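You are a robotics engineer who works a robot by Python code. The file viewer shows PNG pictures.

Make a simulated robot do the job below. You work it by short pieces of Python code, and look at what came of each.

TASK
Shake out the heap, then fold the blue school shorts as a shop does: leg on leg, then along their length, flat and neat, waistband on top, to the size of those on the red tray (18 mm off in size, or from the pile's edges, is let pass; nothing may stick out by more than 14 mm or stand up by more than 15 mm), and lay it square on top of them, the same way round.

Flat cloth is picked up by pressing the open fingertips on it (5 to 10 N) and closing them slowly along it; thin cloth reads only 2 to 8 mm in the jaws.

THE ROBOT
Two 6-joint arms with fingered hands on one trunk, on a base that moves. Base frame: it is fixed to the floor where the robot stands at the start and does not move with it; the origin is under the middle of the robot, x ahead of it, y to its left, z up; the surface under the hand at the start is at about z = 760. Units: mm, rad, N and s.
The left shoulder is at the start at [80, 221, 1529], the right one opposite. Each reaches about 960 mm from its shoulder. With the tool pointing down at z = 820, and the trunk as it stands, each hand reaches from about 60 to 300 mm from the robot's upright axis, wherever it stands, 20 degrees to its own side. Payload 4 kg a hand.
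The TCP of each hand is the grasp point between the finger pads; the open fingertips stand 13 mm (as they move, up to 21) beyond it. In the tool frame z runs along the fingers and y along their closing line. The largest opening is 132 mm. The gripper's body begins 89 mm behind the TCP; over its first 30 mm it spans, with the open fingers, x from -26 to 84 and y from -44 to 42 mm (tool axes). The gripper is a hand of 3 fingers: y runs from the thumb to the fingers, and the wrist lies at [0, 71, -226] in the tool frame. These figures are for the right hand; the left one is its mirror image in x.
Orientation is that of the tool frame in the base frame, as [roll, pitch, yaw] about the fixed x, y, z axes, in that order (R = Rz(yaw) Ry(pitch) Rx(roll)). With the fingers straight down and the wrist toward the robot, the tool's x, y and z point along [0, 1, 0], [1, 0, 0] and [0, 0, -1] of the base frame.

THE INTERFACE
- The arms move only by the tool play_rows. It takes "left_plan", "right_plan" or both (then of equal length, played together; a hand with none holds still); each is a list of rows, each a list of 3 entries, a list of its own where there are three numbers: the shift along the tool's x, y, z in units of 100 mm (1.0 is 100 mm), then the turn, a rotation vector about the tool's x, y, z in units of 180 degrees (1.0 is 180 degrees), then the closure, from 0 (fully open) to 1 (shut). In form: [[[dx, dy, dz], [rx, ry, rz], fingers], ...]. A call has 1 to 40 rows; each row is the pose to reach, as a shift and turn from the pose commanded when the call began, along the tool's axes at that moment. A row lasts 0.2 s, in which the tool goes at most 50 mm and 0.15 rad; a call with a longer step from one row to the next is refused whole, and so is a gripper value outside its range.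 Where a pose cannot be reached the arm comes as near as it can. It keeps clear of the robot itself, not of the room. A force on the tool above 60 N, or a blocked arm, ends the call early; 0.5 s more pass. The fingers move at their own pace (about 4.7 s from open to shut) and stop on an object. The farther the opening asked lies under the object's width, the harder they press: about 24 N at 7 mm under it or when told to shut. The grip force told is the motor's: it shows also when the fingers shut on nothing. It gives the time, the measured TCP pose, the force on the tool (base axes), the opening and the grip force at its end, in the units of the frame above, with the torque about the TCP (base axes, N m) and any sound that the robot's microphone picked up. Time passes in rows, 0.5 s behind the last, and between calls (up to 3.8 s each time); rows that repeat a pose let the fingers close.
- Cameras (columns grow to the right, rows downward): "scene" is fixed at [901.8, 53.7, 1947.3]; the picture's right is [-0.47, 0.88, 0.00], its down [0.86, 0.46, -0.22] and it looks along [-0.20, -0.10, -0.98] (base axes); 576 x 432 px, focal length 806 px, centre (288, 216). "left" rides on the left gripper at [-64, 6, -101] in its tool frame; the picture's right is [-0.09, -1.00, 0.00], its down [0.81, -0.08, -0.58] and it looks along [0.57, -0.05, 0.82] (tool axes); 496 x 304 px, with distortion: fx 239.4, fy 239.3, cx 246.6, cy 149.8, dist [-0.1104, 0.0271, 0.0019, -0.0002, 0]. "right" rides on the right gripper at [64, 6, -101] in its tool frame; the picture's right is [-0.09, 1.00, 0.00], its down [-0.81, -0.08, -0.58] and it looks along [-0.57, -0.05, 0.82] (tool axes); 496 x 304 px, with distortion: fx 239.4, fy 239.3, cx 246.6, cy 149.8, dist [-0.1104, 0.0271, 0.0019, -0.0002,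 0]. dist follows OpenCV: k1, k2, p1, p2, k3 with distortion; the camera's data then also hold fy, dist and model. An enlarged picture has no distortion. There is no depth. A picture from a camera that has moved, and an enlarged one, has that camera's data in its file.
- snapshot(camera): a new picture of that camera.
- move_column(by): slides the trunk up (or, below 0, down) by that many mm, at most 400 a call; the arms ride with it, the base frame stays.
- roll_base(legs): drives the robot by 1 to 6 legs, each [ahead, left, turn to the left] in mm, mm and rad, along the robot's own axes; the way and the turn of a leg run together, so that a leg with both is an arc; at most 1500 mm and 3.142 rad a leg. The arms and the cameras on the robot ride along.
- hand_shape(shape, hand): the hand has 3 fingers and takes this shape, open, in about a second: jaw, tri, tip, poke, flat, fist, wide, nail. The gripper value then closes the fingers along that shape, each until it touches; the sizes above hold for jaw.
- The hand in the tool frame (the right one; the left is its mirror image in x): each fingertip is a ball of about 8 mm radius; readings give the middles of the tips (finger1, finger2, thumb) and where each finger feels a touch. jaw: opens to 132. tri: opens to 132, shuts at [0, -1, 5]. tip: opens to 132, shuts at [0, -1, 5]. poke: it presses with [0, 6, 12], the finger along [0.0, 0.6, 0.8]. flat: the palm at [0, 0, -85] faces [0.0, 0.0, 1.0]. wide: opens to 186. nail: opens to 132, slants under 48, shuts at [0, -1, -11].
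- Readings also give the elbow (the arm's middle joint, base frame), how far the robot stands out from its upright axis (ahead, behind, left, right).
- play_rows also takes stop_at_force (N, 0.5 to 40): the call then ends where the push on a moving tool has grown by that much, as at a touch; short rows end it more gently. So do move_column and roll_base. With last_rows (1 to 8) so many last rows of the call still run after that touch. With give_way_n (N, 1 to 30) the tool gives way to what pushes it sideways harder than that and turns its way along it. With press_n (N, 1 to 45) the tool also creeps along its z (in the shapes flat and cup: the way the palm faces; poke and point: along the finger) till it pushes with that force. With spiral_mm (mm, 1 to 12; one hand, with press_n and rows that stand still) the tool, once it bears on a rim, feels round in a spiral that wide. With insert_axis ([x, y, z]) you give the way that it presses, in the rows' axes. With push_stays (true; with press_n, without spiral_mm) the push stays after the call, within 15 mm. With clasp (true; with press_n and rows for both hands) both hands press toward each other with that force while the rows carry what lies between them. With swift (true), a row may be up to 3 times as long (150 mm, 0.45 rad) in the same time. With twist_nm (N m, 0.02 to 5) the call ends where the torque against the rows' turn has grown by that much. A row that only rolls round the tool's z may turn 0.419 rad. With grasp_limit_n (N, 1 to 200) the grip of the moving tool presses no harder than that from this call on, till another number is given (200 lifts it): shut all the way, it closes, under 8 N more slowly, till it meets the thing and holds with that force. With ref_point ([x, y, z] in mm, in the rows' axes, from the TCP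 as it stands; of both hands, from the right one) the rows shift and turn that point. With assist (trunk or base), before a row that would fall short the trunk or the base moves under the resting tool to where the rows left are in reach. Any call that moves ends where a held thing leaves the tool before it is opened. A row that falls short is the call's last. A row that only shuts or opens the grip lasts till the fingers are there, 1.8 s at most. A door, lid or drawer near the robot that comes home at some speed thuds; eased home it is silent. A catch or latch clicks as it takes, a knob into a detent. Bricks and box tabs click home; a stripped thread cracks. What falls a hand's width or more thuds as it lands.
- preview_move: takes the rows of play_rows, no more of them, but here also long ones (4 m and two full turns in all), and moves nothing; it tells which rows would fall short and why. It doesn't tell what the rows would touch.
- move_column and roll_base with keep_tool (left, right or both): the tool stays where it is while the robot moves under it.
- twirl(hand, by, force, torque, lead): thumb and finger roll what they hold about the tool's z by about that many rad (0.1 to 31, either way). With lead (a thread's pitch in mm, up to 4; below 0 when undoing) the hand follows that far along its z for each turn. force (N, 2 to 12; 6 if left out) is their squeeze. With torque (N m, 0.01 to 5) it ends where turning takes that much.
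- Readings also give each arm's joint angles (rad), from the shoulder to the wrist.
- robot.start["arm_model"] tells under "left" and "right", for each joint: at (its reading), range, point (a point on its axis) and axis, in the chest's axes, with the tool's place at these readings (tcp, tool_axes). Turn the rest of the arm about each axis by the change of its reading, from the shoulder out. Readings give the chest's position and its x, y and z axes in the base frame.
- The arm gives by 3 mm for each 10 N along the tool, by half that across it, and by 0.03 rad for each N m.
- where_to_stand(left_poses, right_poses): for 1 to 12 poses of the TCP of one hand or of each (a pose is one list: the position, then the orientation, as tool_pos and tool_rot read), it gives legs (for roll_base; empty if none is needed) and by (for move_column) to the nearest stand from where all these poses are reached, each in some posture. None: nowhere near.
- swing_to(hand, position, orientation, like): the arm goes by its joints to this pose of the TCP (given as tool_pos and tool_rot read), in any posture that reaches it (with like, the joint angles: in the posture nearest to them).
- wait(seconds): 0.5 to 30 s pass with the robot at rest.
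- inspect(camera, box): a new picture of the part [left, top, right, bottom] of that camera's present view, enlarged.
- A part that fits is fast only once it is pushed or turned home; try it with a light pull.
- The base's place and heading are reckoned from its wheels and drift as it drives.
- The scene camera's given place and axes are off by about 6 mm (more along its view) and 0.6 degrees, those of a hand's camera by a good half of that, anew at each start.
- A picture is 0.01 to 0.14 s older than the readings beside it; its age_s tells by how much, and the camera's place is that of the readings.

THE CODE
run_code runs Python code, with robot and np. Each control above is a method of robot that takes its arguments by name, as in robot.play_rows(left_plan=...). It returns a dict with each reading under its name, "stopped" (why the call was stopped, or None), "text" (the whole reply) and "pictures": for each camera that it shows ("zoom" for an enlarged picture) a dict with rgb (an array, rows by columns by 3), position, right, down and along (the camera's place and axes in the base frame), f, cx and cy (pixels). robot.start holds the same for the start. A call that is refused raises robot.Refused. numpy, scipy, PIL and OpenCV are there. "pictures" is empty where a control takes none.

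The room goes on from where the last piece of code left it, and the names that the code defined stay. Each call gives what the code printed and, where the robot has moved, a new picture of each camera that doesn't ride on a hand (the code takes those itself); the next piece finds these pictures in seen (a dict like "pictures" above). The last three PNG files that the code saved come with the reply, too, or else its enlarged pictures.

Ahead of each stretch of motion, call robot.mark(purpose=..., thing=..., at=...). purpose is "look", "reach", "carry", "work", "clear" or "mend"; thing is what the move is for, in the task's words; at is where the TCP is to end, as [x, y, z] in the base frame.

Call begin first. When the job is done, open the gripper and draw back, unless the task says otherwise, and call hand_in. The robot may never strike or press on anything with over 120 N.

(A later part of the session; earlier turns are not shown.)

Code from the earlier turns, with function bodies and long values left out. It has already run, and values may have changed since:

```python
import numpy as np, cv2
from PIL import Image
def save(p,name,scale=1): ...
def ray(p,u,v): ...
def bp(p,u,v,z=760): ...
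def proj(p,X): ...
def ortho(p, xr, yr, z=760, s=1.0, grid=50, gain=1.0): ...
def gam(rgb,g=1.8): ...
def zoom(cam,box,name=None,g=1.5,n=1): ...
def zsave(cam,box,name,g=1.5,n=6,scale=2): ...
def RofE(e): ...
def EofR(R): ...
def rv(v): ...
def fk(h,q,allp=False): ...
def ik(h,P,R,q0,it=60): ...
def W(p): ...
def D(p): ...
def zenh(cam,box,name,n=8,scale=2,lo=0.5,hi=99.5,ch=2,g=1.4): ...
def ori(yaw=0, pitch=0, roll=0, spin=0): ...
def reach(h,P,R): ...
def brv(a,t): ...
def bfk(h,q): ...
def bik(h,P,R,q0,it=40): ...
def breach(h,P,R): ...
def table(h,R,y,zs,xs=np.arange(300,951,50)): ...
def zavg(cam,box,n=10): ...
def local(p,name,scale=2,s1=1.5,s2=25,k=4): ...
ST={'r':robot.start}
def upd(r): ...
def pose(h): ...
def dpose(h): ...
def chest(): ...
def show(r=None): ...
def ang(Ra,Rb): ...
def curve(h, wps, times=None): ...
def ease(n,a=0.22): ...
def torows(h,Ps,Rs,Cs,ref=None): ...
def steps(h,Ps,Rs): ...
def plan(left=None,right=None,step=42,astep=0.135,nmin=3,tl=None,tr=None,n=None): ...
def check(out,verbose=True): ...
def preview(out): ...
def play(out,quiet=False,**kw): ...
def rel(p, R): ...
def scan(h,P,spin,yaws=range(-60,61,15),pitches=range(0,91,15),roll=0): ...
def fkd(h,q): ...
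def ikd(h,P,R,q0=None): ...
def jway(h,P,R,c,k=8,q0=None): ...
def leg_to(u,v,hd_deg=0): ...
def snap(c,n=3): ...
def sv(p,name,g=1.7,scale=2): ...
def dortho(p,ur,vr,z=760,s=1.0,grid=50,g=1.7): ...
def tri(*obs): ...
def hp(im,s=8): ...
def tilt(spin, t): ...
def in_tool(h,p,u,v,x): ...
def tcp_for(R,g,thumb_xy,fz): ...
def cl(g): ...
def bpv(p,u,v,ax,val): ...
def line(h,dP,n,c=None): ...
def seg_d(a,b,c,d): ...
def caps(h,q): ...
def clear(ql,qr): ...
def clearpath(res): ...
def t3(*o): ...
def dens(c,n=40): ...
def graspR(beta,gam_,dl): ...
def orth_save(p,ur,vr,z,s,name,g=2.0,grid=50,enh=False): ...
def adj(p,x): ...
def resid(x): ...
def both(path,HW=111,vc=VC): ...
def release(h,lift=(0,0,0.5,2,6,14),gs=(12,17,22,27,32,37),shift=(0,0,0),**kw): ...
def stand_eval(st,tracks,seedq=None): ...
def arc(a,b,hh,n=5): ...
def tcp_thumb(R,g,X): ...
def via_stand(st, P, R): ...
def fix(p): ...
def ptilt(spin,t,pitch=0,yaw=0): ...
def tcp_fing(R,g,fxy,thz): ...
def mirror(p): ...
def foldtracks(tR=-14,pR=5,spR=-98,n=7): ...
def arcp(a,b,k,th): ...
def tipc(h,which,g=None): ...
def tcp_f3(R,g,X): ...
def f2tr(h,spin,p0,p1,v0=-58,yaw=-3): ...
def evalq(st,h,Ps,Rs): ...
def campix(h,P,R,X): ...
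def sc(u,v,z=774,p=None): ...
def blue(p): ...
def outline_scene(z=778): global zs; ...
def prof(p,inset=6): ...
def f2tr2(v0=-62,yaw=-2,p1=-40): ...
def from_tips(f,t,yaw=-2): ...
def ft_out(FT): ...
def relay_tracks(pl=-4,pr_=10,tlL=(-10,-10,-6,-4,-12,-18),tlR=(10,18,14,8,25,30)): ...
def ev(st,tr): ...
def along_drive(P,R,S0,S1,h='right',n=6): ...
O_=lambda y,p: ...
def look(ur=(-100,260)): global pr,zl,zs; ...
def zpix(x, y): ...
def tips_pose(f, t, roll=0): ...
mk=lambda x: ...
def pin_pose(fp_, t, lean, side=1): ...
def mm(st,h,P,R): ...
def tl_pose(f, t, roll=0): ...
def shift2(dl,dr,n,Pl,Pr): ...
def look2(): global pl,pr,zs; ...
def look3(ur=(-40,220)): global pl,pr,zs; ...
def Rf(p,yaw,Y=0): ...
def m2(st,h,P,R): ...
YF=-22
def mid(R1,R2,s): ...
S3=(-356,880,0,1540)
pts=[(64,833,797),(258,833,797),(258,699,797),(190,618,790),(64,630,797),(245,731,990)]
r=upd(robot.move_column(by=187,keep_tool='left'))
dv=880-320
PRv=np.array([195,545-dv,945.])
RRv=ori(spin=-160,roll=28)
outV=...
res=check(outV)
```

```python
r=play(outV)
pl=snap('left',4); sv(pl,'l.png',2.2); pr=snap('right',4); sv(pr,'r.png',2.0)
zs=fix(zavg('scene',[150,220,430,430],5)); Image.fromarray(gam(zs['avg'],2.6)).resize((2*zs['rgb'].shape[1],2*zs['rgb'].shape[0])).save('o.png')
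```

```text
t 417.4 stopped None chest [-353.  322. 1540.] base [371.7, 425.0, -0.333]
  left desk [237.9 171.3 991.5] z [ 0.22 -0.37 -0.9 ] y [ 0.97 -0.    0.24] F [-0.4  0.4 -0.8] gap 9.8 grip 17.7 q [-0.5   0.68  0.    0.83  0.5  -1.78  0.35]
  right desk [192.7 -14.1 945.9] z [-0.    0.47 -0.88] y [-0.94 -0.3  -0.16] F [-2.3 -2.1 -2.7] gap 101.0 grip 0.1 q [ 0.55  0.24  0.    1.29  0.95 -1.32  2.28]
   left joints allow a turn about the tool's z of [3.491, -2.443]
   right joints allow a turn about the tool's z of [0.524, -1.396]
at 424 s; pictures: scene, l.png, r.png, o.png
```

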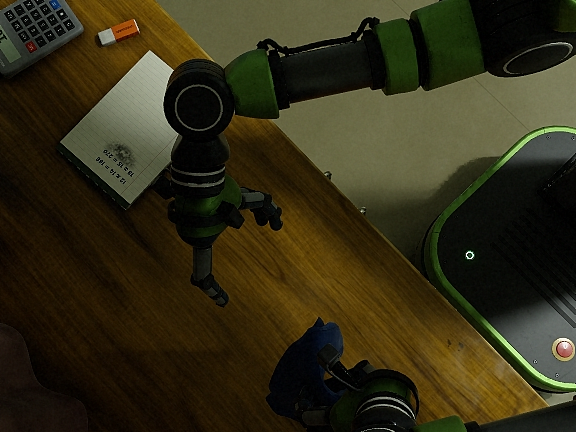

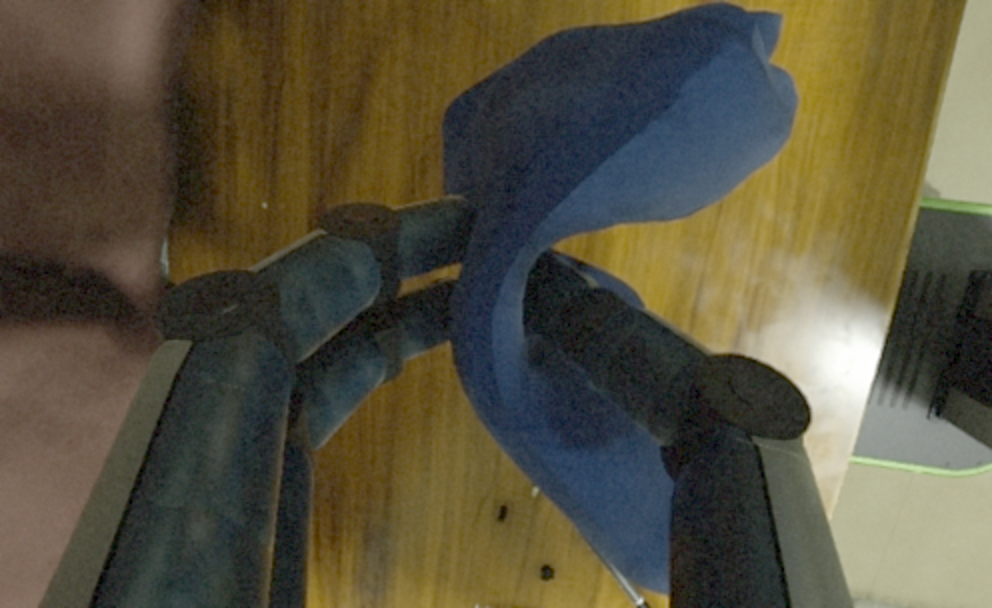

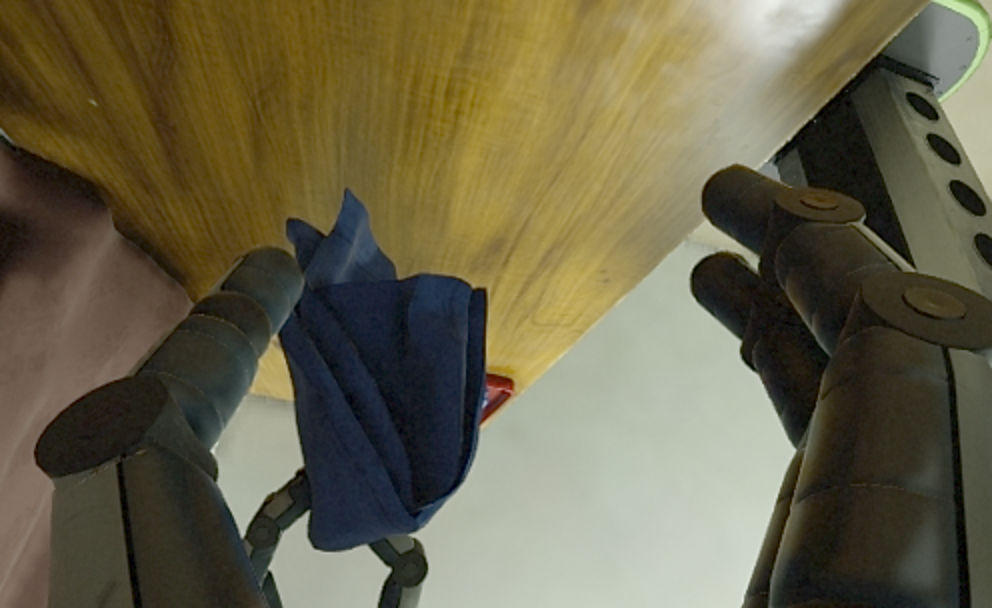

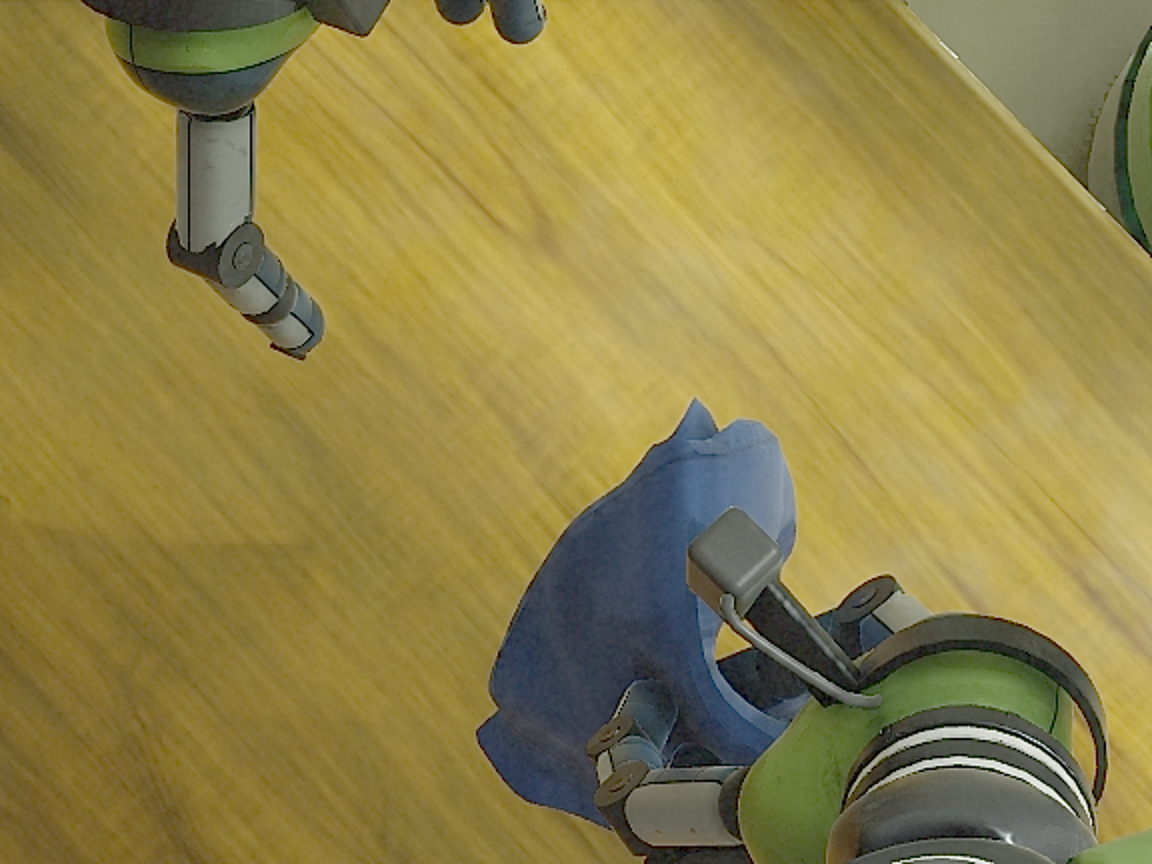

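```python
P0=dpose('left')[0]
def rel(x): return (x[0]-P0).round(),x[1]
print('hem low corner',rel(t3((pr,(487,290)),(pl,(781,14)))),rel(t3((pr,(487,290)),(zs,(695,398)))))
print('hem up corner',rel(t3((pr,(470,283)),(pl,(781,14)))),rel(t3((pr,(470,283)),(zs,(695,398)))))
print('fold R end',rel(t3((pr,(420,532)),(pl,(770,65)))),rel(t3((pr,(420,532)),(zs,(745,420)))))
print('waist top corner',rel(t3((pr,(288,220)),(zs,(477,735)))))
print('waist low corner',rel(t3((pr,(347,188)),(zs,(477,735)))))
zr=zavg('right',[120,80,270,290],5); Image.fromarray(gam(zr['avg'],2.6)).rotate(180).resize((3*zr['rgb'].shape[1],3*zr['rgb'].shape[0])).save('z.png')
zs3=fix(zavg('scene',[240,300,400,432],5)); Image.fromarray(dortho(zs3,(120,320),(40,260),960,4,20,2.6)).save('o.png')
```

```text
hem low corner (array([-69., -98., -87.]), [13.2, 13.2]) (array([ -63.,  -71., -105.]), [2.8, 2.8])
hem up corner (array([-65., -98., -87.]), [17.4, 17.4]) (array([ -58.,  -71., -107.]), [7.5, 7.5])
fold R end (array([-50., -51.,  13.]), [2.0, 2.0]) (array([-55., -51.,  13.]), [6.9, 6.9])
waist top corner (array([  58.,  -42., -140.]), [0.4, 0.4])
waist low corner (array([  45.,  -40., -175.]), [13.1, 13.1])
at 424 s; pictures: z.png, o.png
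```

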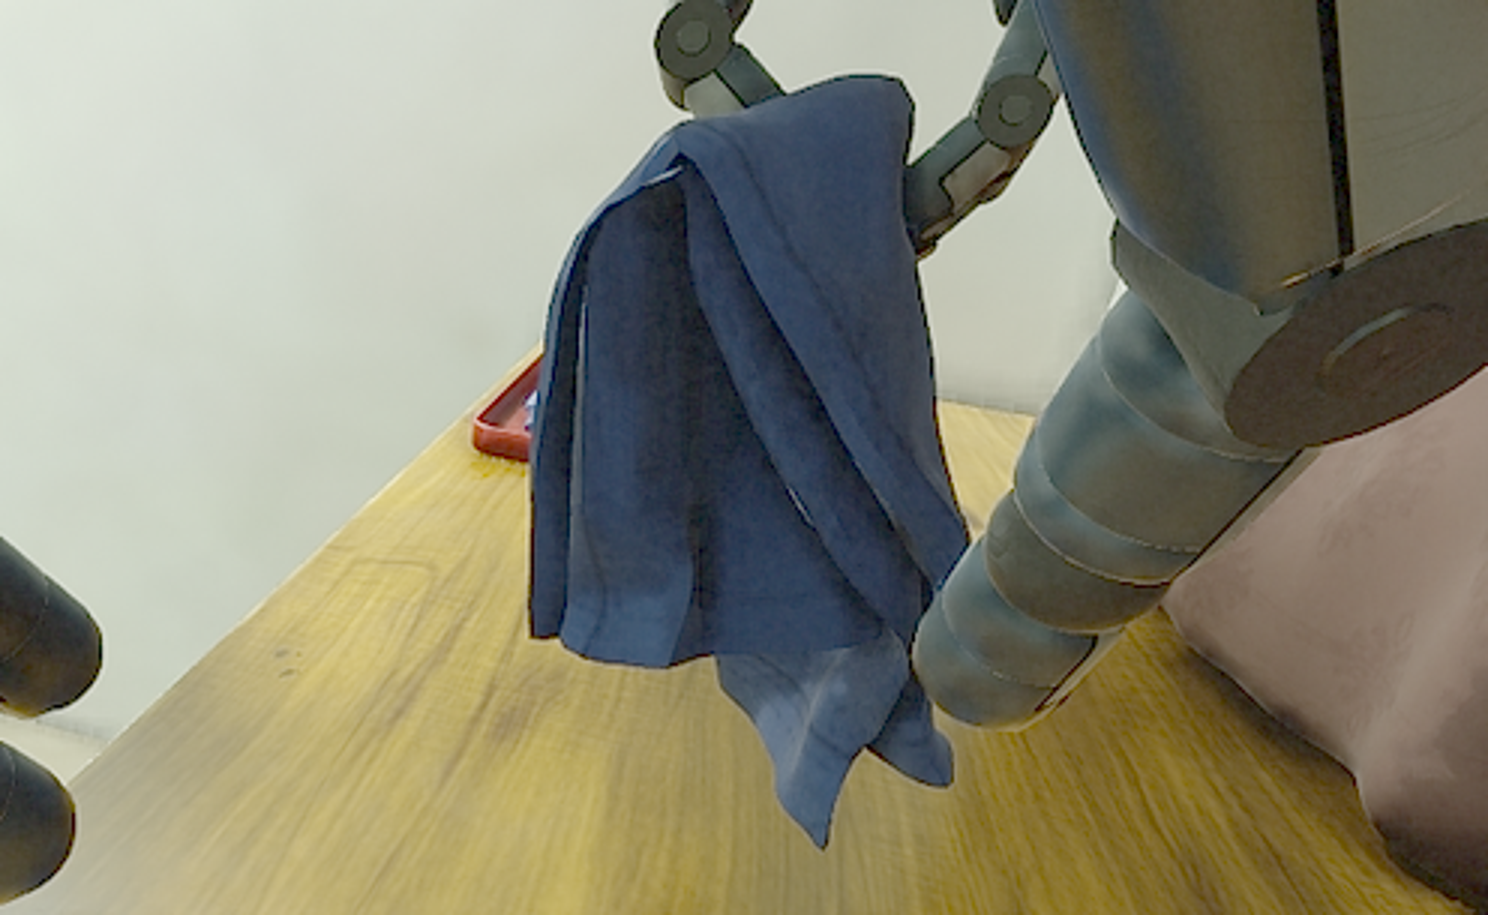

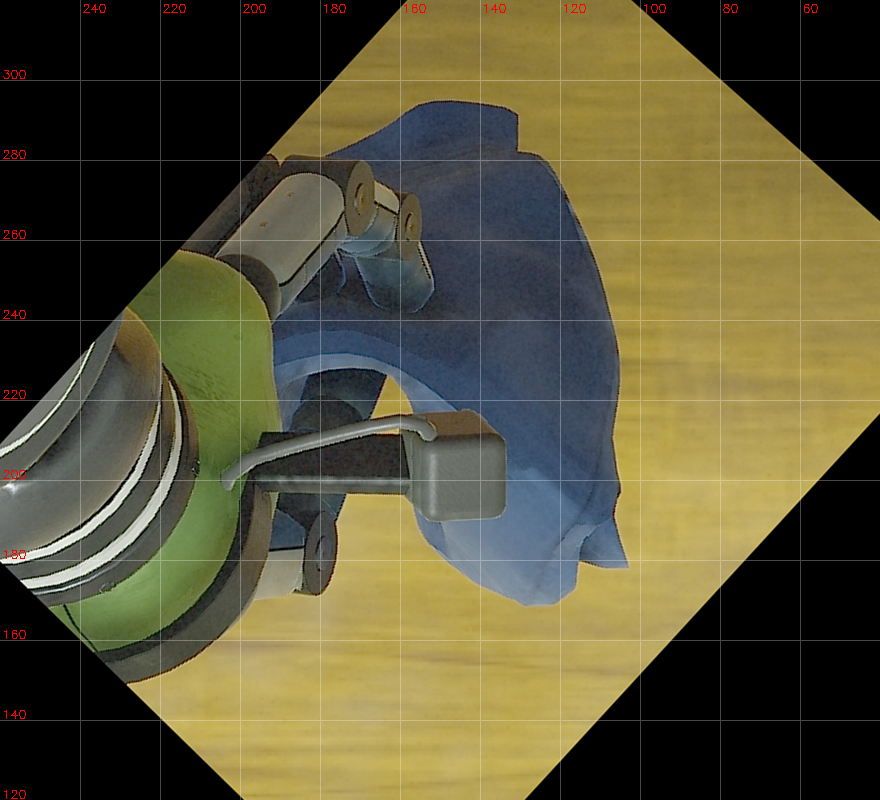

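```python
path=[((395,731,968),32),((350,731,925),32),((300,731,893),32),((230,731,855),34),((160,731,828),40),((89,731,812),46),((45,748,835),50)]
out_=[]
for u in (-335,):
  for v in (600,680,760,840,900):
    for hz in (1440,1490,1540,1580):
        q,m=evalq((u,v,0,hz),'left',[p for p,_ in path],[Rf(a,YF) for _,a in path])
        print(u,v,hz,m.round(2),'q2min %.2f'%q[:,1].min())
```

```text
-335 600 1440 [0.12 0.14 0.15 0.22 0.38 0.59 0.59] q2min -0.50
-335 600 1490 [0.27 0.29 0.29 0.36 0.52 0.72 0.69] q2min -0.47
-335 600 1540 [0.45 0.46 0.45 0.51 0.67 0.86 0.74] q2min -0.41
-335 600 1580 [-1.    0.48  0.61  0.65  0.8   0.96  0.79] q2min -0.36
-335 680 1440 [0.18 0.2  0.21 0.28 0.45 0.66 0.61] q2min -0.47
-335 680 1490 [0.33 0.34 0.35 0.42 0.59 0.8  0.72] q2min -0.44
-335 680 1540 [0.52 0.52 0.51 0.57 0.74 0.93 0.77] q2min -0.39
-335 680 1580 [-1.    0.37  0.66  0.72  0.87  0.99  0.82] q2min -0.33
-335 760 1440 [0.27 0.28 0.28 0.35 0.51 0.71 0.67] q2min -0.37
-335 760 1490 [0.43 0.43 0.43 0.49 0.66 0.85 0.81] q2min -0.34
-335 760 1540 [0.21 0.56 0.6  0.65 0.81 1.   0.86] q2min -0.29
-335 760 1580 [-1.   -1.    0.44  0.76  0.95  1.09  0.92] q2min -0.24
-335 840 1440 [0.41 0.39 0.38 0.43 0.58 0.74 0.76] q2min -0.22
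-335 840 1490 [0.18 0.57 0.54 0.59 0.73 0.89 0.9 ] q2min -0.19
-335 840 1540 [-1.   -1.    0.49  0.76  0.89  1.05  0.99] q2min -0.15
-335 840 1580 [-1.   -1.   -1.    0.46  0.77  0.93  0.99] q2min -0.09
-335 900 1440 [-1.    0.53  0.49  0.51  0.63  0.77  0.76] q2min -0.09
-335 900 1490 [-1.   -1.    0.57  0.68  0.79  0.92  0.88] q2min -0.07
-335 900 1540 [-1.   -1.   -1.    0.53  0.83  0.98  0.88] q2min -0.02
-335 900 1580 [-1.   -1.   -1.   -1.    0.48  0.72  0.88] q2min 0.00
at 424 s; pictures: none, as the robot has not moved
```

```python
print([bpv(pr,347/2,188/2,1,v) for v in (115,130,145)])
S3=(-338,760,0,1540)
r=upd(robot.roll_base(legs=[leg_to(S3[0],S3[1],0)])); show(r)
pl=snap('left',4); sv(pl,'l.png',2.2); pr=snap('right',4); sv(pr,'r.png',2.0)
```

```text
[array([265.9, 115. , 830.6]), array([269.5, 130. , 819.2]), array([273.1, 145. , 807.9])]
t 430.8 stopped stopped in leg 1: the robot was blocked (the scanner: something stands in an arm's way); the commanded pose is now the measured one chest [-343.  742. 1540.] base [518.3, 817.5, -0.325]
  left desk [248.6 593.5 991.8] z [ 0.22 -0.37 -0.9 ] y [0.97 0.   0.24] F [-0.   0.6 -1.3] gap 9.8 grip 18.0 q [-0.5   0.68  0.    0.83  0.5  -1.78  0.35]
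  right desk [204.2 408.2 945.6] z [-0.    0.47 -0.88] y [-0.94 -0.31 -0.16] F [-2.8 -2.3 -1.6] gap 101.0 grip 0.0 q [ 0.55  0.25  0.    1.29  0.95 -1.32  2.28]
   stops so far 1
   stopped in leg 1 the robot was blocked (the scanner: something stands in an arm's way); the commanded pose is now the measured one
at 431 s; pictures: scene, l.png, r.png
```

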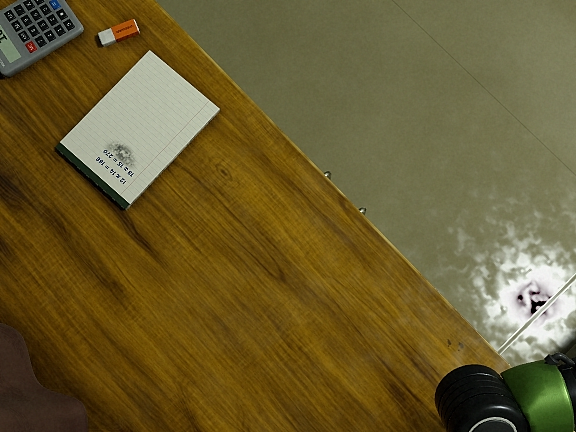

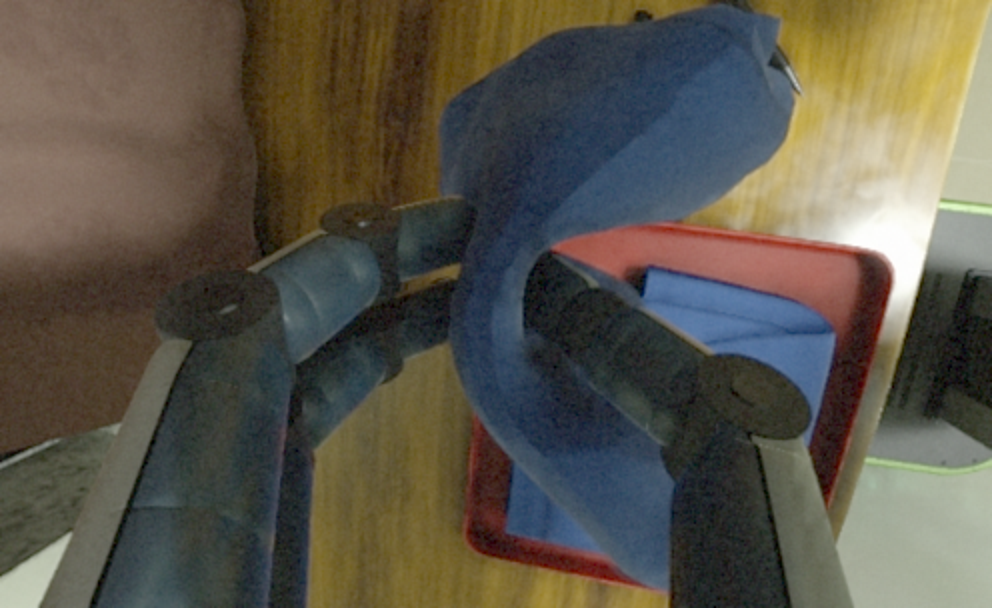

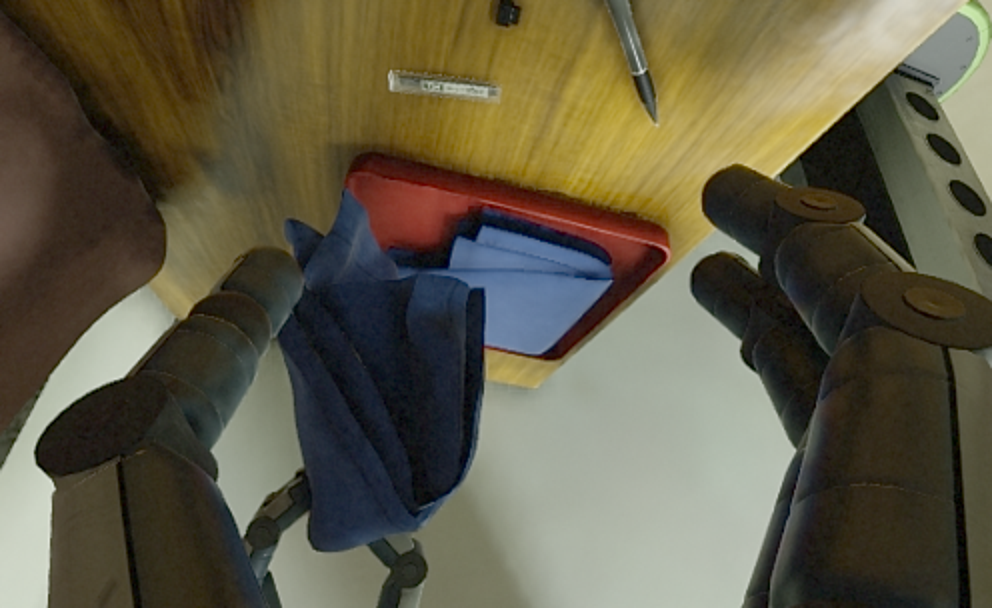

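```python
zr=zavg('right',[160,60,350,200],6); zl=zavg('left',[220,100,460,304],6)
a=dortho(zr,(10,330),(560,880),797,2.8,20,1.8); b=dortho(zl,(10,330),(560,880),797,2.8,20,1.8)
Image.fromarray(a).save('r.png'); Image.fromarray(b).save('l.png')
Image.fromarray(gam(zr['avg'],1.8)).resize((2*zr['rgb'].shape[1],2*zr['rgb'].shape[0])).save('z.png')
```

```text
at 431 s; pictures: r.png, l.png, z.png
```

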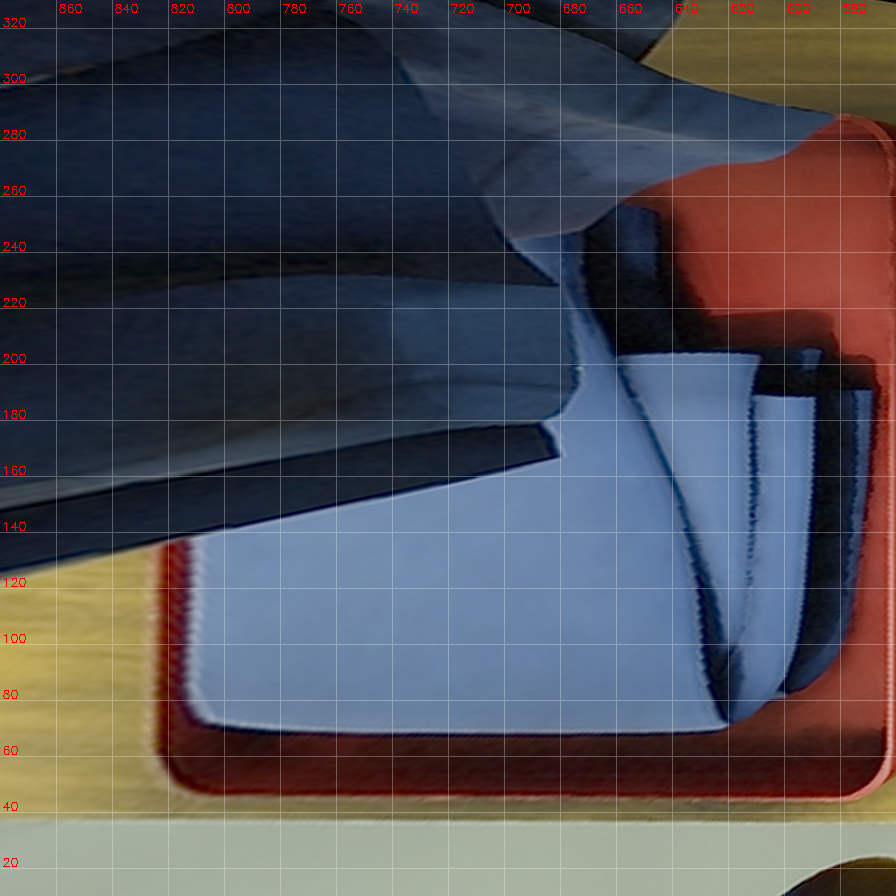

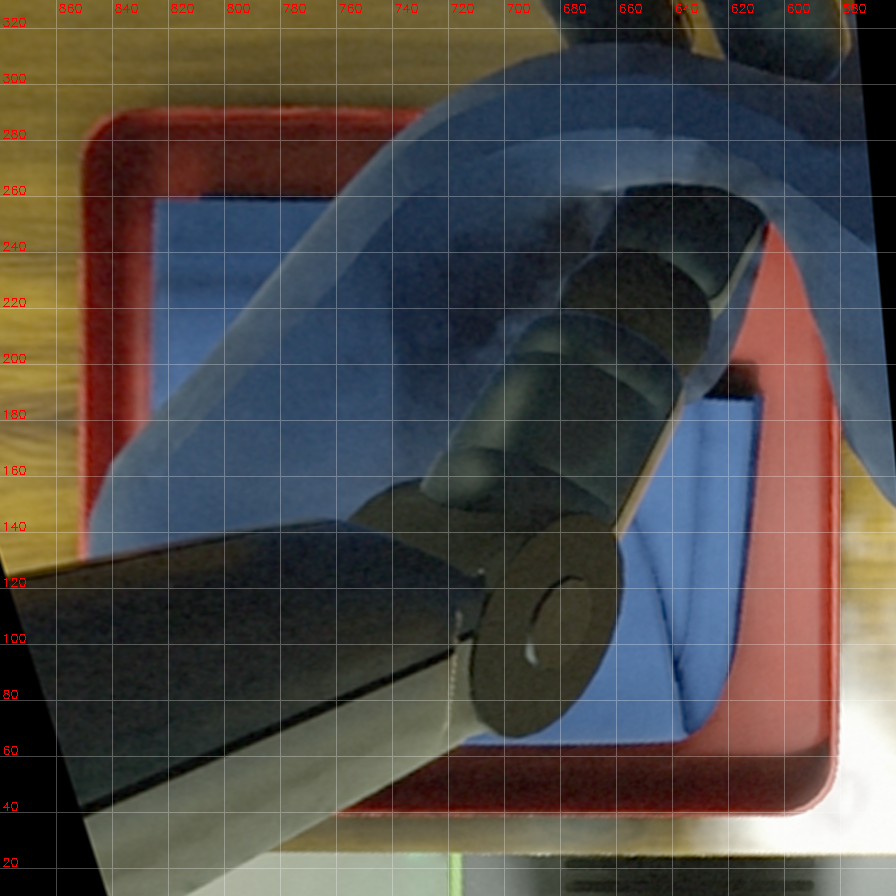

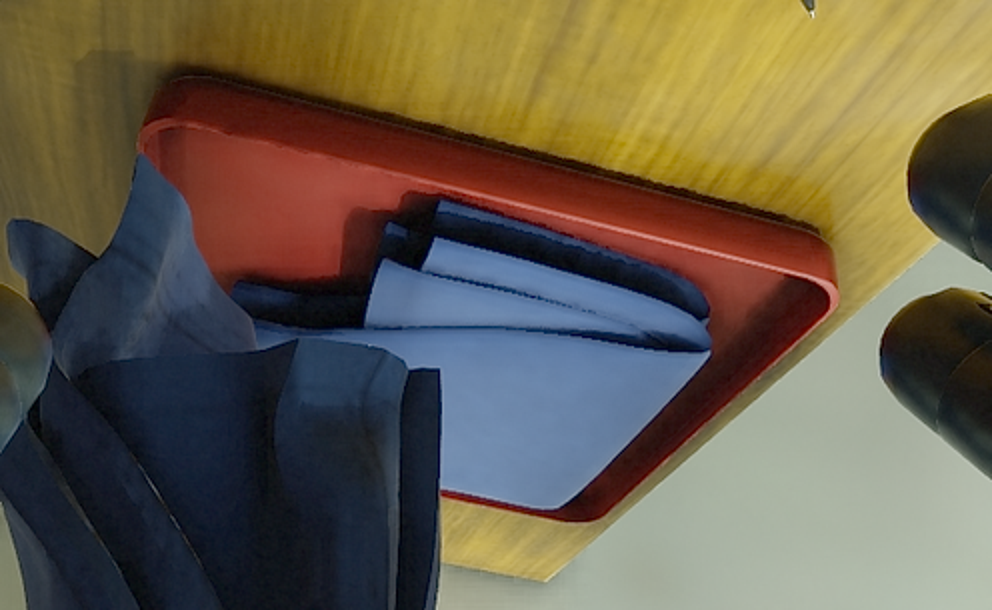

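```python
def oo(p,u,v,z=797): return sc(u,v,z,p)
print('low hem corner',t3(oo(zr,188.5,589),oo(zl,188,608)))
print('fold R top corner',t3(oo(zr,72,620),oo(zl,68,633)))
print('rim near-right',t3(oo(zr,52,566),oo(zl,46,586)))
for z in (785,790,795):
    print(z,'waist L',D(bp(zl,*(np.array(oo(zl,259,825)[1])/2),z)).round(1),'left edge',D(bp(zl,*(np.array(oo(zl,185,826)[1])/2),z)).round(1),'R: left edge',D(bp(zr,*(np.array(oo(zr,110,811)[1])/2),z)).round(1),'near',D(bp(zr,*(np.array(oo(zr,68,700)[1])/2),z)).round(1),D(bp(zl,*(np.array(oo(zl,64,690)[1])/2),z)).round(1))
print('far rim',D(bp(zl,*(np.array(oo(zl,291,790)[1])/2),788)).round(1),'desk edge',D(bp(zl,*(np.array(oo(zl,25,790)[1])/2),761)).round(1),D(bp(zr,*(np.array(oo(zr,37,790)[1])/2),761)).round(1))
print(D(zl['position']),D(zr['position']))
```

```text
low hem corner (array([186.1, 609.8, 781.7]), [0.0, 0.0])
fold R top corner (array([ 64. , 635. , 787.3]), [0.9, 0.9])
rim near-right (array([ 37.5, 586.9, 780.6]), [0.9, 0.9])
785 waist L [260.2 834.8 785. ] left edge [183.4 835.9 785. ] R: left edge [103.6 840.  785. ] near [ 59.2 722.7 785. ] [ 57.7 694.6 785. ]
790 waist L [259.7 830.7 790. ] left edge [184.1 831.8 790. ] R: left edge [106.3 827.9 790. ] near [ 62.9 713.2 790. ] [ 60.3 692.7 790. ]
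795 waist L [259.2 826.6 795. ] left edge [184.7 827.6 795. ] R: left edge [108.9 815.8 795. ] near [ 66.5 703.8 795. ] [ 63.  690.8 795. ]
far rim [292.9 796.3 788. ] desk edge [  1.6 815.4 761. ] [  5.2 873.6 761. ]
[ 227.04800495  571.02999348 1107.3       ] [ 221.55724008  305.72816254 1005.4       ]
at 431 s; pictures: none, as the robot has not moved
```

```python
for x,y in [(243,60),(255,180),(262,255),(200,400),(120,425),(0,460)]: print('L',(x,y),[D(bp(pl,x/2,y/2,z)).round().tolist() for z in (761,780,820)])
for x,y in [(60,70),(120,160),(165,225),(160,270),(140,290),(60,360)]: print('R',(x,y),[D(bp(pr,x/2,y/2,z)).round().tolist() for z in (761,780,820)])
a=dortho(pr,(250,600),(450,1000),761,1.6,50,2.0); b=dortho(pl,(250,600),(450,1000),761,1.6,50,2.2)
Image.fromarray(np.r_[a,b]).save('o.png')
```

```text
L (243, 60) [[513.0, 483.0, 761.0], [497.0, 488.0, 780.0], [464.0, 498.0, 820.0]]
L (255, 180) [[500.0, 579.0, 761.0], [485.0, 578.0, 780.0], [453.0, 577.0, 820.0]]
L (262, 255) [[493.0, 641.0, 761.0], [478.0, 637.0, 780.0], [448.0, 629.0, 820.0]]
L (200, 400) [[569.0, 789.0, 761.0], [550.0, 777.0, 780.0], [510.0, 752.0, 820.0]]
L (120, 425) [[679.0, 841.0, 761.0], [655.0, 826.0, 780.0], [602.0, 795.0, 820.0]]
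L (0, 460) [[890.0, 936.0, 761.0], [853.0, 916.0, 780.0], [777.0, 874.0, 820.0]]
R (60, 70) [[500.0, 567.0, 761.0], [479.0, 546.0, 780.0], [433.0, 504.0, 820.0]]
R (120, 160) [[498.0, 659.0, 761.0], [477.0, 631.0, 780.0], [431.0, 574.0, 820.0]]
R (165, 225) [[494.0, 757.0, 761.0], [473.0, 722.0, 780.0], [428.0, 648.0, 820.0]]
R (160, 270) [[543.0, 874.0, 761.0], [518.0, 829.0, 780.0], [466.0, 736.0, 820.0]]
R (140, 290) [[603.0, 956.0, 761.0], [573.0, 906.0, 780.0], [511.0, 799.0, 820.0]]
R (60, 360) [[1047.0, 1538.0, 761.0], [983.0, 1442.0, 780.0], [848.0, 1240.0, 820.0]]
at 431 s; pictures: o.png
```

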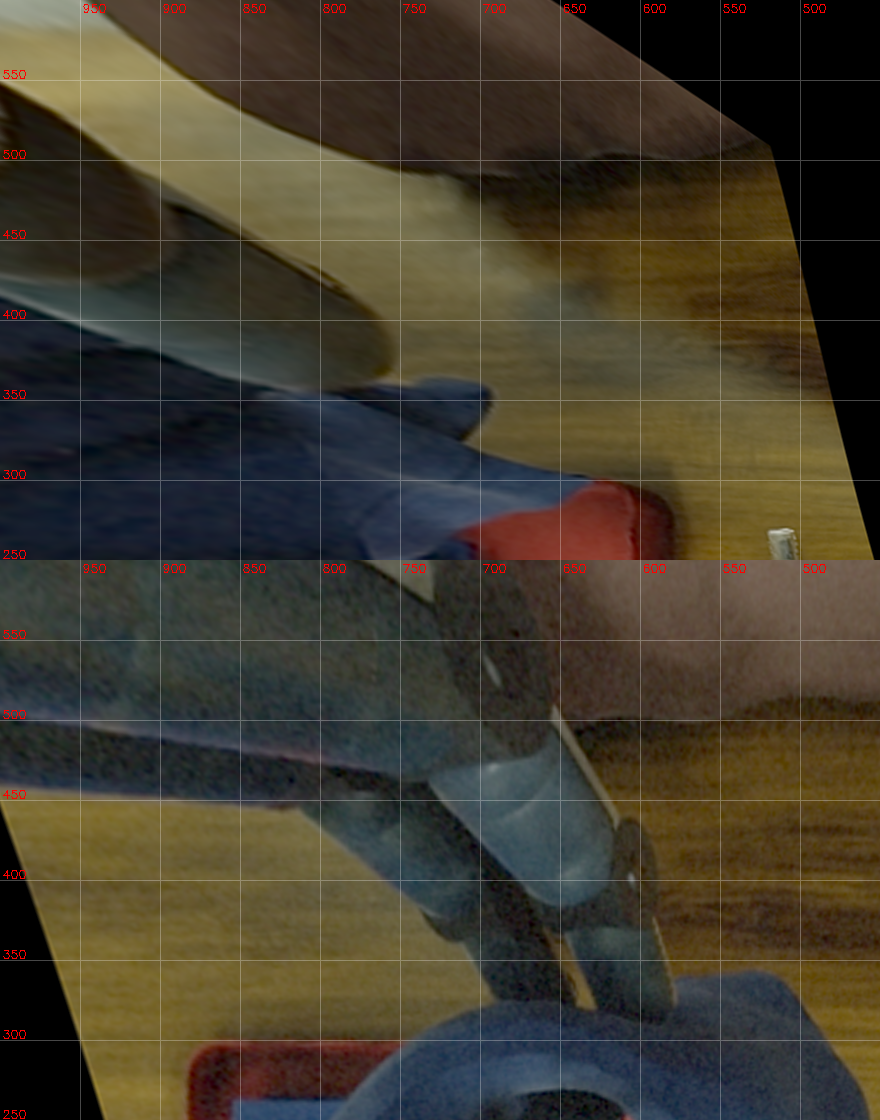

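```python
VT=727
RRv2=ori(spin=-152,roll=30); PRv2=np.array([235,515,925.])
outW=plan(left=[((330,655,988),Rf(22,YF),1),((374,VT,955),Rf(29,YF),1)],right=[(PRv2,RRv2,cl(110))],step=24,n=12)
res=check(outW); clearpath(res); preview(outW)
print(campix('right',PRv2,RRv2,[(62,831,790),(260,831,790),(186,610,782),(64,635,790),(420,690,775),(320,660,850),(374,727,955)]).astype(int).tolist())
```

```text
left rows 12 max err 3.6 min margin 0.03 at 11 end q [-0.25  1.    0.    0.07  0.36 -1.24 -0.12] max dq 0.18
right rows 12 max err 0.0 min margin 0.70 at 0 end q [ 0.33  0.25  0.    1.19  1.04 -1.16  2.2 ] max dq 0.02
arm gap (154, 'fing2', 'th2') at 0 end (180, 'cam', 'th')
every row is in reach
left fingertips at the last pose, as now bent (base frame): [[1194.0, 551.0, 961.0], [1206.0, 570.0, 953.0], [1183.0, 567.0, 948.0]]
right fingertips at the last pose, as now bent (base frame): [[938.0, 397.0, 900.0], [933.0, 417.0, 912.0], [1048.0, 418.0, 934.0]]
[[285, 171], [191, 140], [282, 79], [353, 129], [84, 43], [142, 107], [56, 200]]
at 431 s; pictures: scene
```

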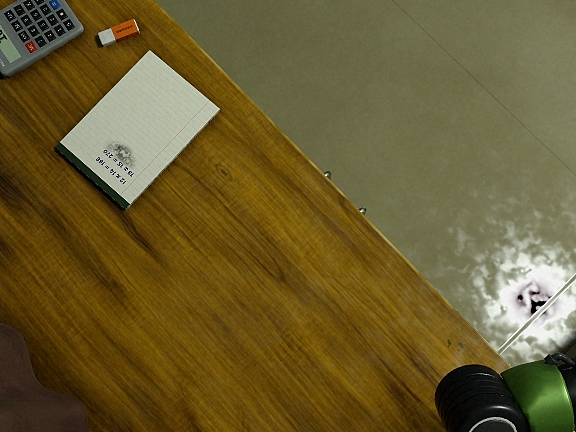

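```python
path=[((372,VT,955),29),((340,VT,920),29),((308,VT,885),30),((240,VT,850),33),((160,VT,830),40),((88,VT,815),46),((45,745,835),50)]
for hz in (1540,1515,1495):
    q,m=evalq((-343,742,0,hz),'left',[p for p,_ in path],[Rf(a,YF) for _,a in path]); print(hz,m.round(2),q[:,3].round(2),q[:,1].round(2), m2((-343,742,0,hz),'left',*dpose('left')))
```

```text
1540 [0.18 0.46 0.57 0.66 0.79 0.98 0.86] [0.21 0.49 0.6  0.93 1.22 1.35 1.53] [ 0.93  0.73  0.61  0.34  0.06 -0.13 -0.3 ] 0.24/ 0.69/0.79
1515 [0.48 0.49 0.54 0.58 0.71 0.9  0.83] [0.58 0.7  0.78 1.05 1.33 1.46 1.63] [ 0.78  0.66  0.55  0.31  0.04 -0.16 -0.32] 0.16/ 0.68/0.90
1495 [0.4  0.42 0.46 0.51 0.65 0.84 0.81] [0.7  0.81 0.89 1.14 1.41 1.54 1.71] [ 0.75  0.64  0.53  0.29  0.02 -0.18 -0.34] 0.11/ 0.67/0.97
at 431 s; pictures: none, as the robot has not moved
```

```python
r=upd(robot.move_column(by=-25,keep_tool='left'))
outW=plan(left=[((330,655,988),Rf(22,YF),1),((372,VT,955),Rf(29,YF),1)],right=[(PRv2,RRv2,cl(110))],step=24,n=12)
res=check(outW)
r=play(outW,grasp_limit_n=7)
def look4():
    global pr,pl
    pl=snap('left',4); sv(pl,'l.png',2.2); pr=snap('right',4); sv(pr,'r.png',2.2)
look4()
```

```text
left rows 12 max err 0.0 min margin 0.17 at 0 end q [-0.25  0.8   0.    0.56  0.34 -1.51 -0.02] max dq 0.05
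right rows 12 max err 0.0 min margin 0.70 at 0 end q [ 0.33  0.24  0.    1.28  1.01 -1.21  2.28] max dq 0.02
t 436.2 stopped None chest [-343.  743. 1515.] base [518.3, 817.5, -0.325]
  left desk [371.8 727.1 954.4] z [ 0.45 -0.37 -0.81] y [0.87 0.   0.49] F [ 0.1 -0.2 -0.4] gap 7.4 grip 7.3 q [-0.26  0.76  0.    0.64  0.34 -1.54 -0.  ]
  right desk [234.6 515.2 924.6] z [ 0.    0.5  -0.87] y [-0.89 -0.4  -0.23] F [-2.  -2.3 -1.5] gap 109.6 grip 0.0 q [ 0.34  0.22  0.    1.31  1.01 -1.21  2.28]
   left joints allow a turn about the tool's z of [2.967, -2.793]
   right joints allow a turn about the tool's z of [0.524, -1.571]
   stops so far 1
at 437 s; pictures: scene, l.png, r.png
```

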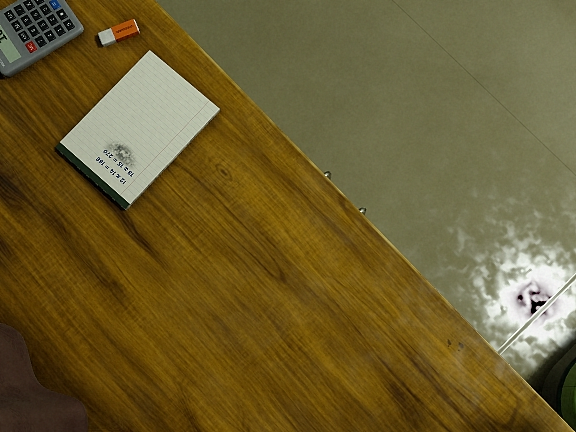

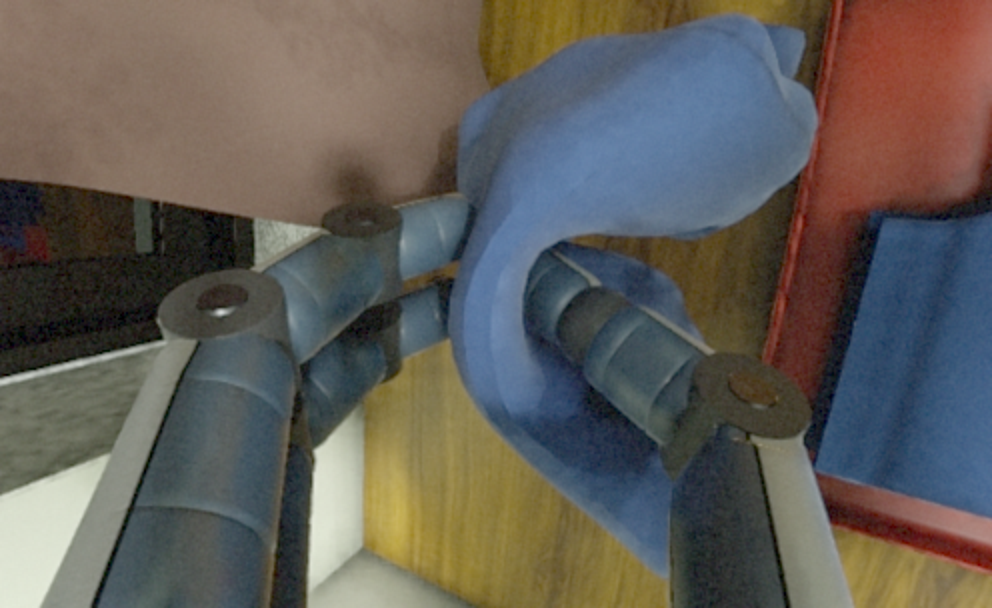

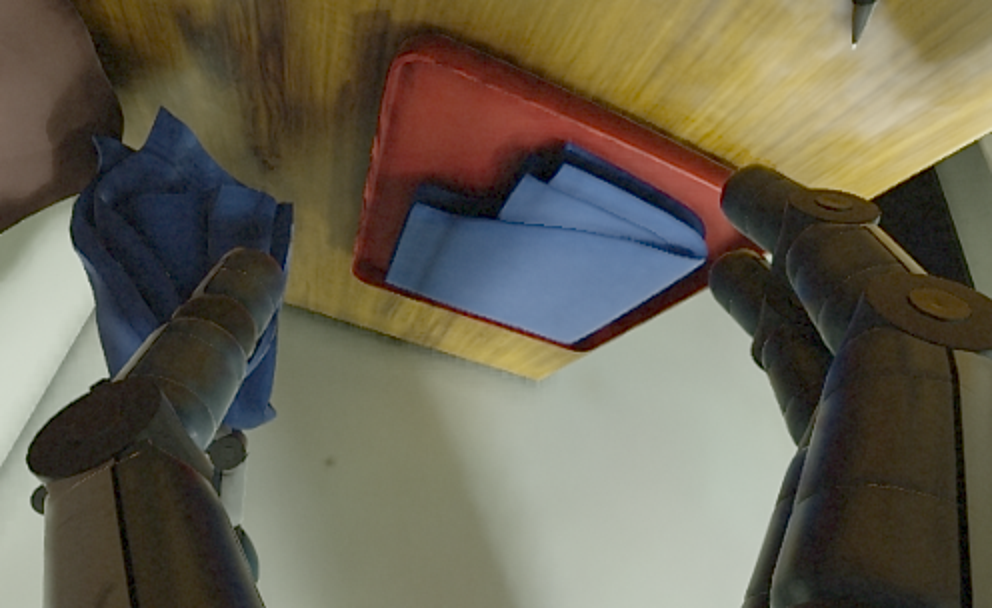

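```python
PILE_R=zavg('right',[170,10,380,190],8); PILE_L=pl
a=dortho(PILE_R,(20,320),(560,880),790,2.8,20,1.8); Image.fromarray(a).save('o.png')
P0=dpose('left')[0]
print('hem low corner',rel(t3((pr,(293,204)),(pl,(803,30)))))
print('waist low',[(bpv(pr,161/2,106/2,1,v)-P0).round() for v in (675,685,695)],'waist top',[(bpv(pr,93/2,137/2,1,v)-P0).round() for v in (675,685,695)])
print('pile waist R',t3((pr,(417,203)),(pl,(880,218))),'waist L',t3((pr,(385,281)),(pl,(817,467))))
zr=zavg('right',[20,30,170,230],5); Image.fromarray(gam(zr['avg'],2.8)).rotate(180).resize((2*zr['rgb'].shape[1],2*zr['rgb'].shape[0])).save('z.png')
```

```text
hem low corner (array([ -60.,  -92., -100.]), [5.1, 5.1])
waist low [array([  54.,  -52., -160.]), array([  60.,  -42., -168.]), array([  66.,  -32., -175.])] waist top [array([  75.,  -52., -124.]), array([  82.,  -42., -130.]), array([  89.,  -32., -136.])]
pile waist R (array([255.4, 698. , 783.2]), [1.5, 1.5]) waist L (array([257.6, 827.8, 788.7]), [3.3, 3.3])
at 437 s; pictures: o.png, z.png
```

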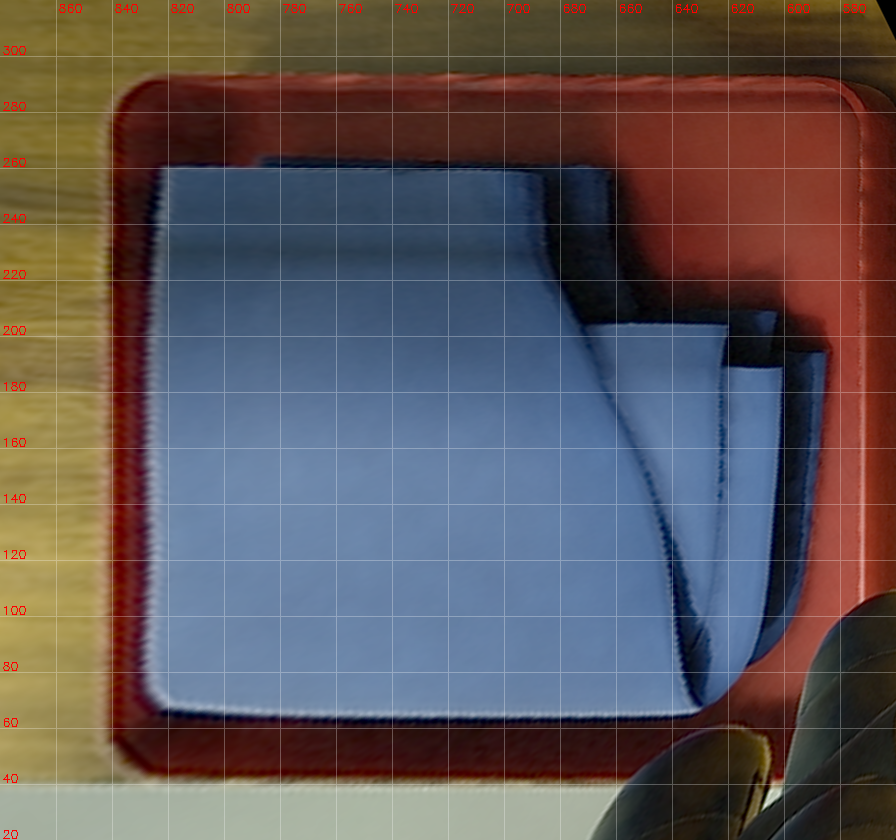

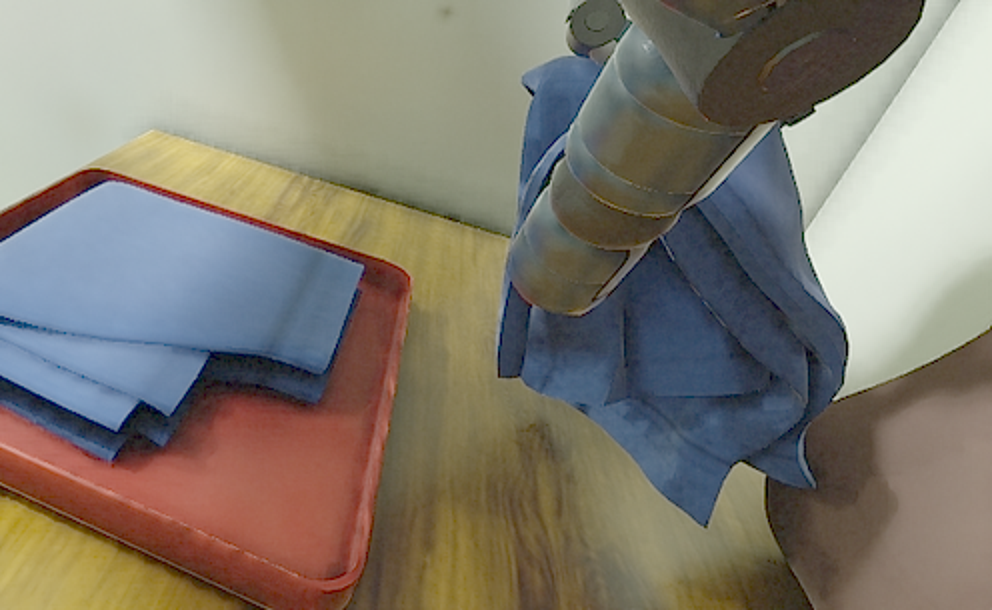

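```python
H,Wd=zr['rgb'].shape[:2]
f=lambda x,y:(Wd-1-x/2,H-1-y/2)
for x,y in [(705,525),(650,478),(600,430),(548,398)]:
    print((x,y),[(bpv(zr,*f(x,y),1,v)-P0).round().tolist() for v in (720,760,790,810)])
zl=zavg('left',[250,90,400,304],6); Image.fromarray(gam(zl['avg'],2.4)).resize((2*zl['rgb'].shape[1],2*zl['rgb'].shape[0])).save('l.png')
for x,y in [(600,248),(655,270),(683,298),(700,335),(668,575)]:
    print('L',(x,y),[(D(bp(pl,x/2,y/2,z))-P0).round().tolist() for z in (790,810,840,900,950)])
```

```text
(705, 525) [[83.0, -7.0, -192.0], [108.0, 33.0, -221.0], [127.0, 63.0, -242.0], [140.0, 83.0, -257.0]]
(650, 478) [[51.0, -7.0, -178.0], [72.0, 33.0, -204.0], [88.0, 63.0, -224.0], [99.0, 83.0, -238.0]]
(600, 430) [[21.0, -7.0, -161.0], [38.0, 33.0, -186.0], [51.0, 63.0, -204.0], [60.0, 83.0, -217.0]]
(548, 398) [[-7.0, -7.0, -154.0], [7.0, 33.0, -178.0], [17.0, 63.0, -195.0], [24.0, 83.0, -207.0]]
L (600, 248) [[15.0, 5.0, -164.0], [10.0, 3.0, -144.0], [3.0, -0.0, -114.0], [-12.0, -6.0, -54.0], [-24.0, -12.0, -4.0]]
L (655, 270) [[-17.0, 12.0, -164.0], [-20.0, 10.0, -144.0], [-23.0, 6.0, -114.0], [-31.0, -2.0, -54.0], [-38.0, -8.0, -4.0]]
L (683, 298) [[-34.0, 25.0, -164.0], [-35.0, 22.0, -144.0], [-37.0, 16.0, -114.0], [-41.0, 6.0, -54.0], [-45.0, -3.0, -4.0]]
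L (700, 335) [[-46.0, 43.0, -164.0], [-47.0, 39.0, -144.0], [-47.0, 31.0, -114.0], [-48.0, 17.0, -54.0], [-49.0, 4.0, -4.0]]
L (668, 575) [[-58.0, 198.0, -164.0], [-57.0, 182.0, -144.0], [-57.0, 157.0, -114.0], [-55.0, 108.0, -54.0], [-54.0, 67.0, -4.0]]
at 437 s; pictures: l.png
```

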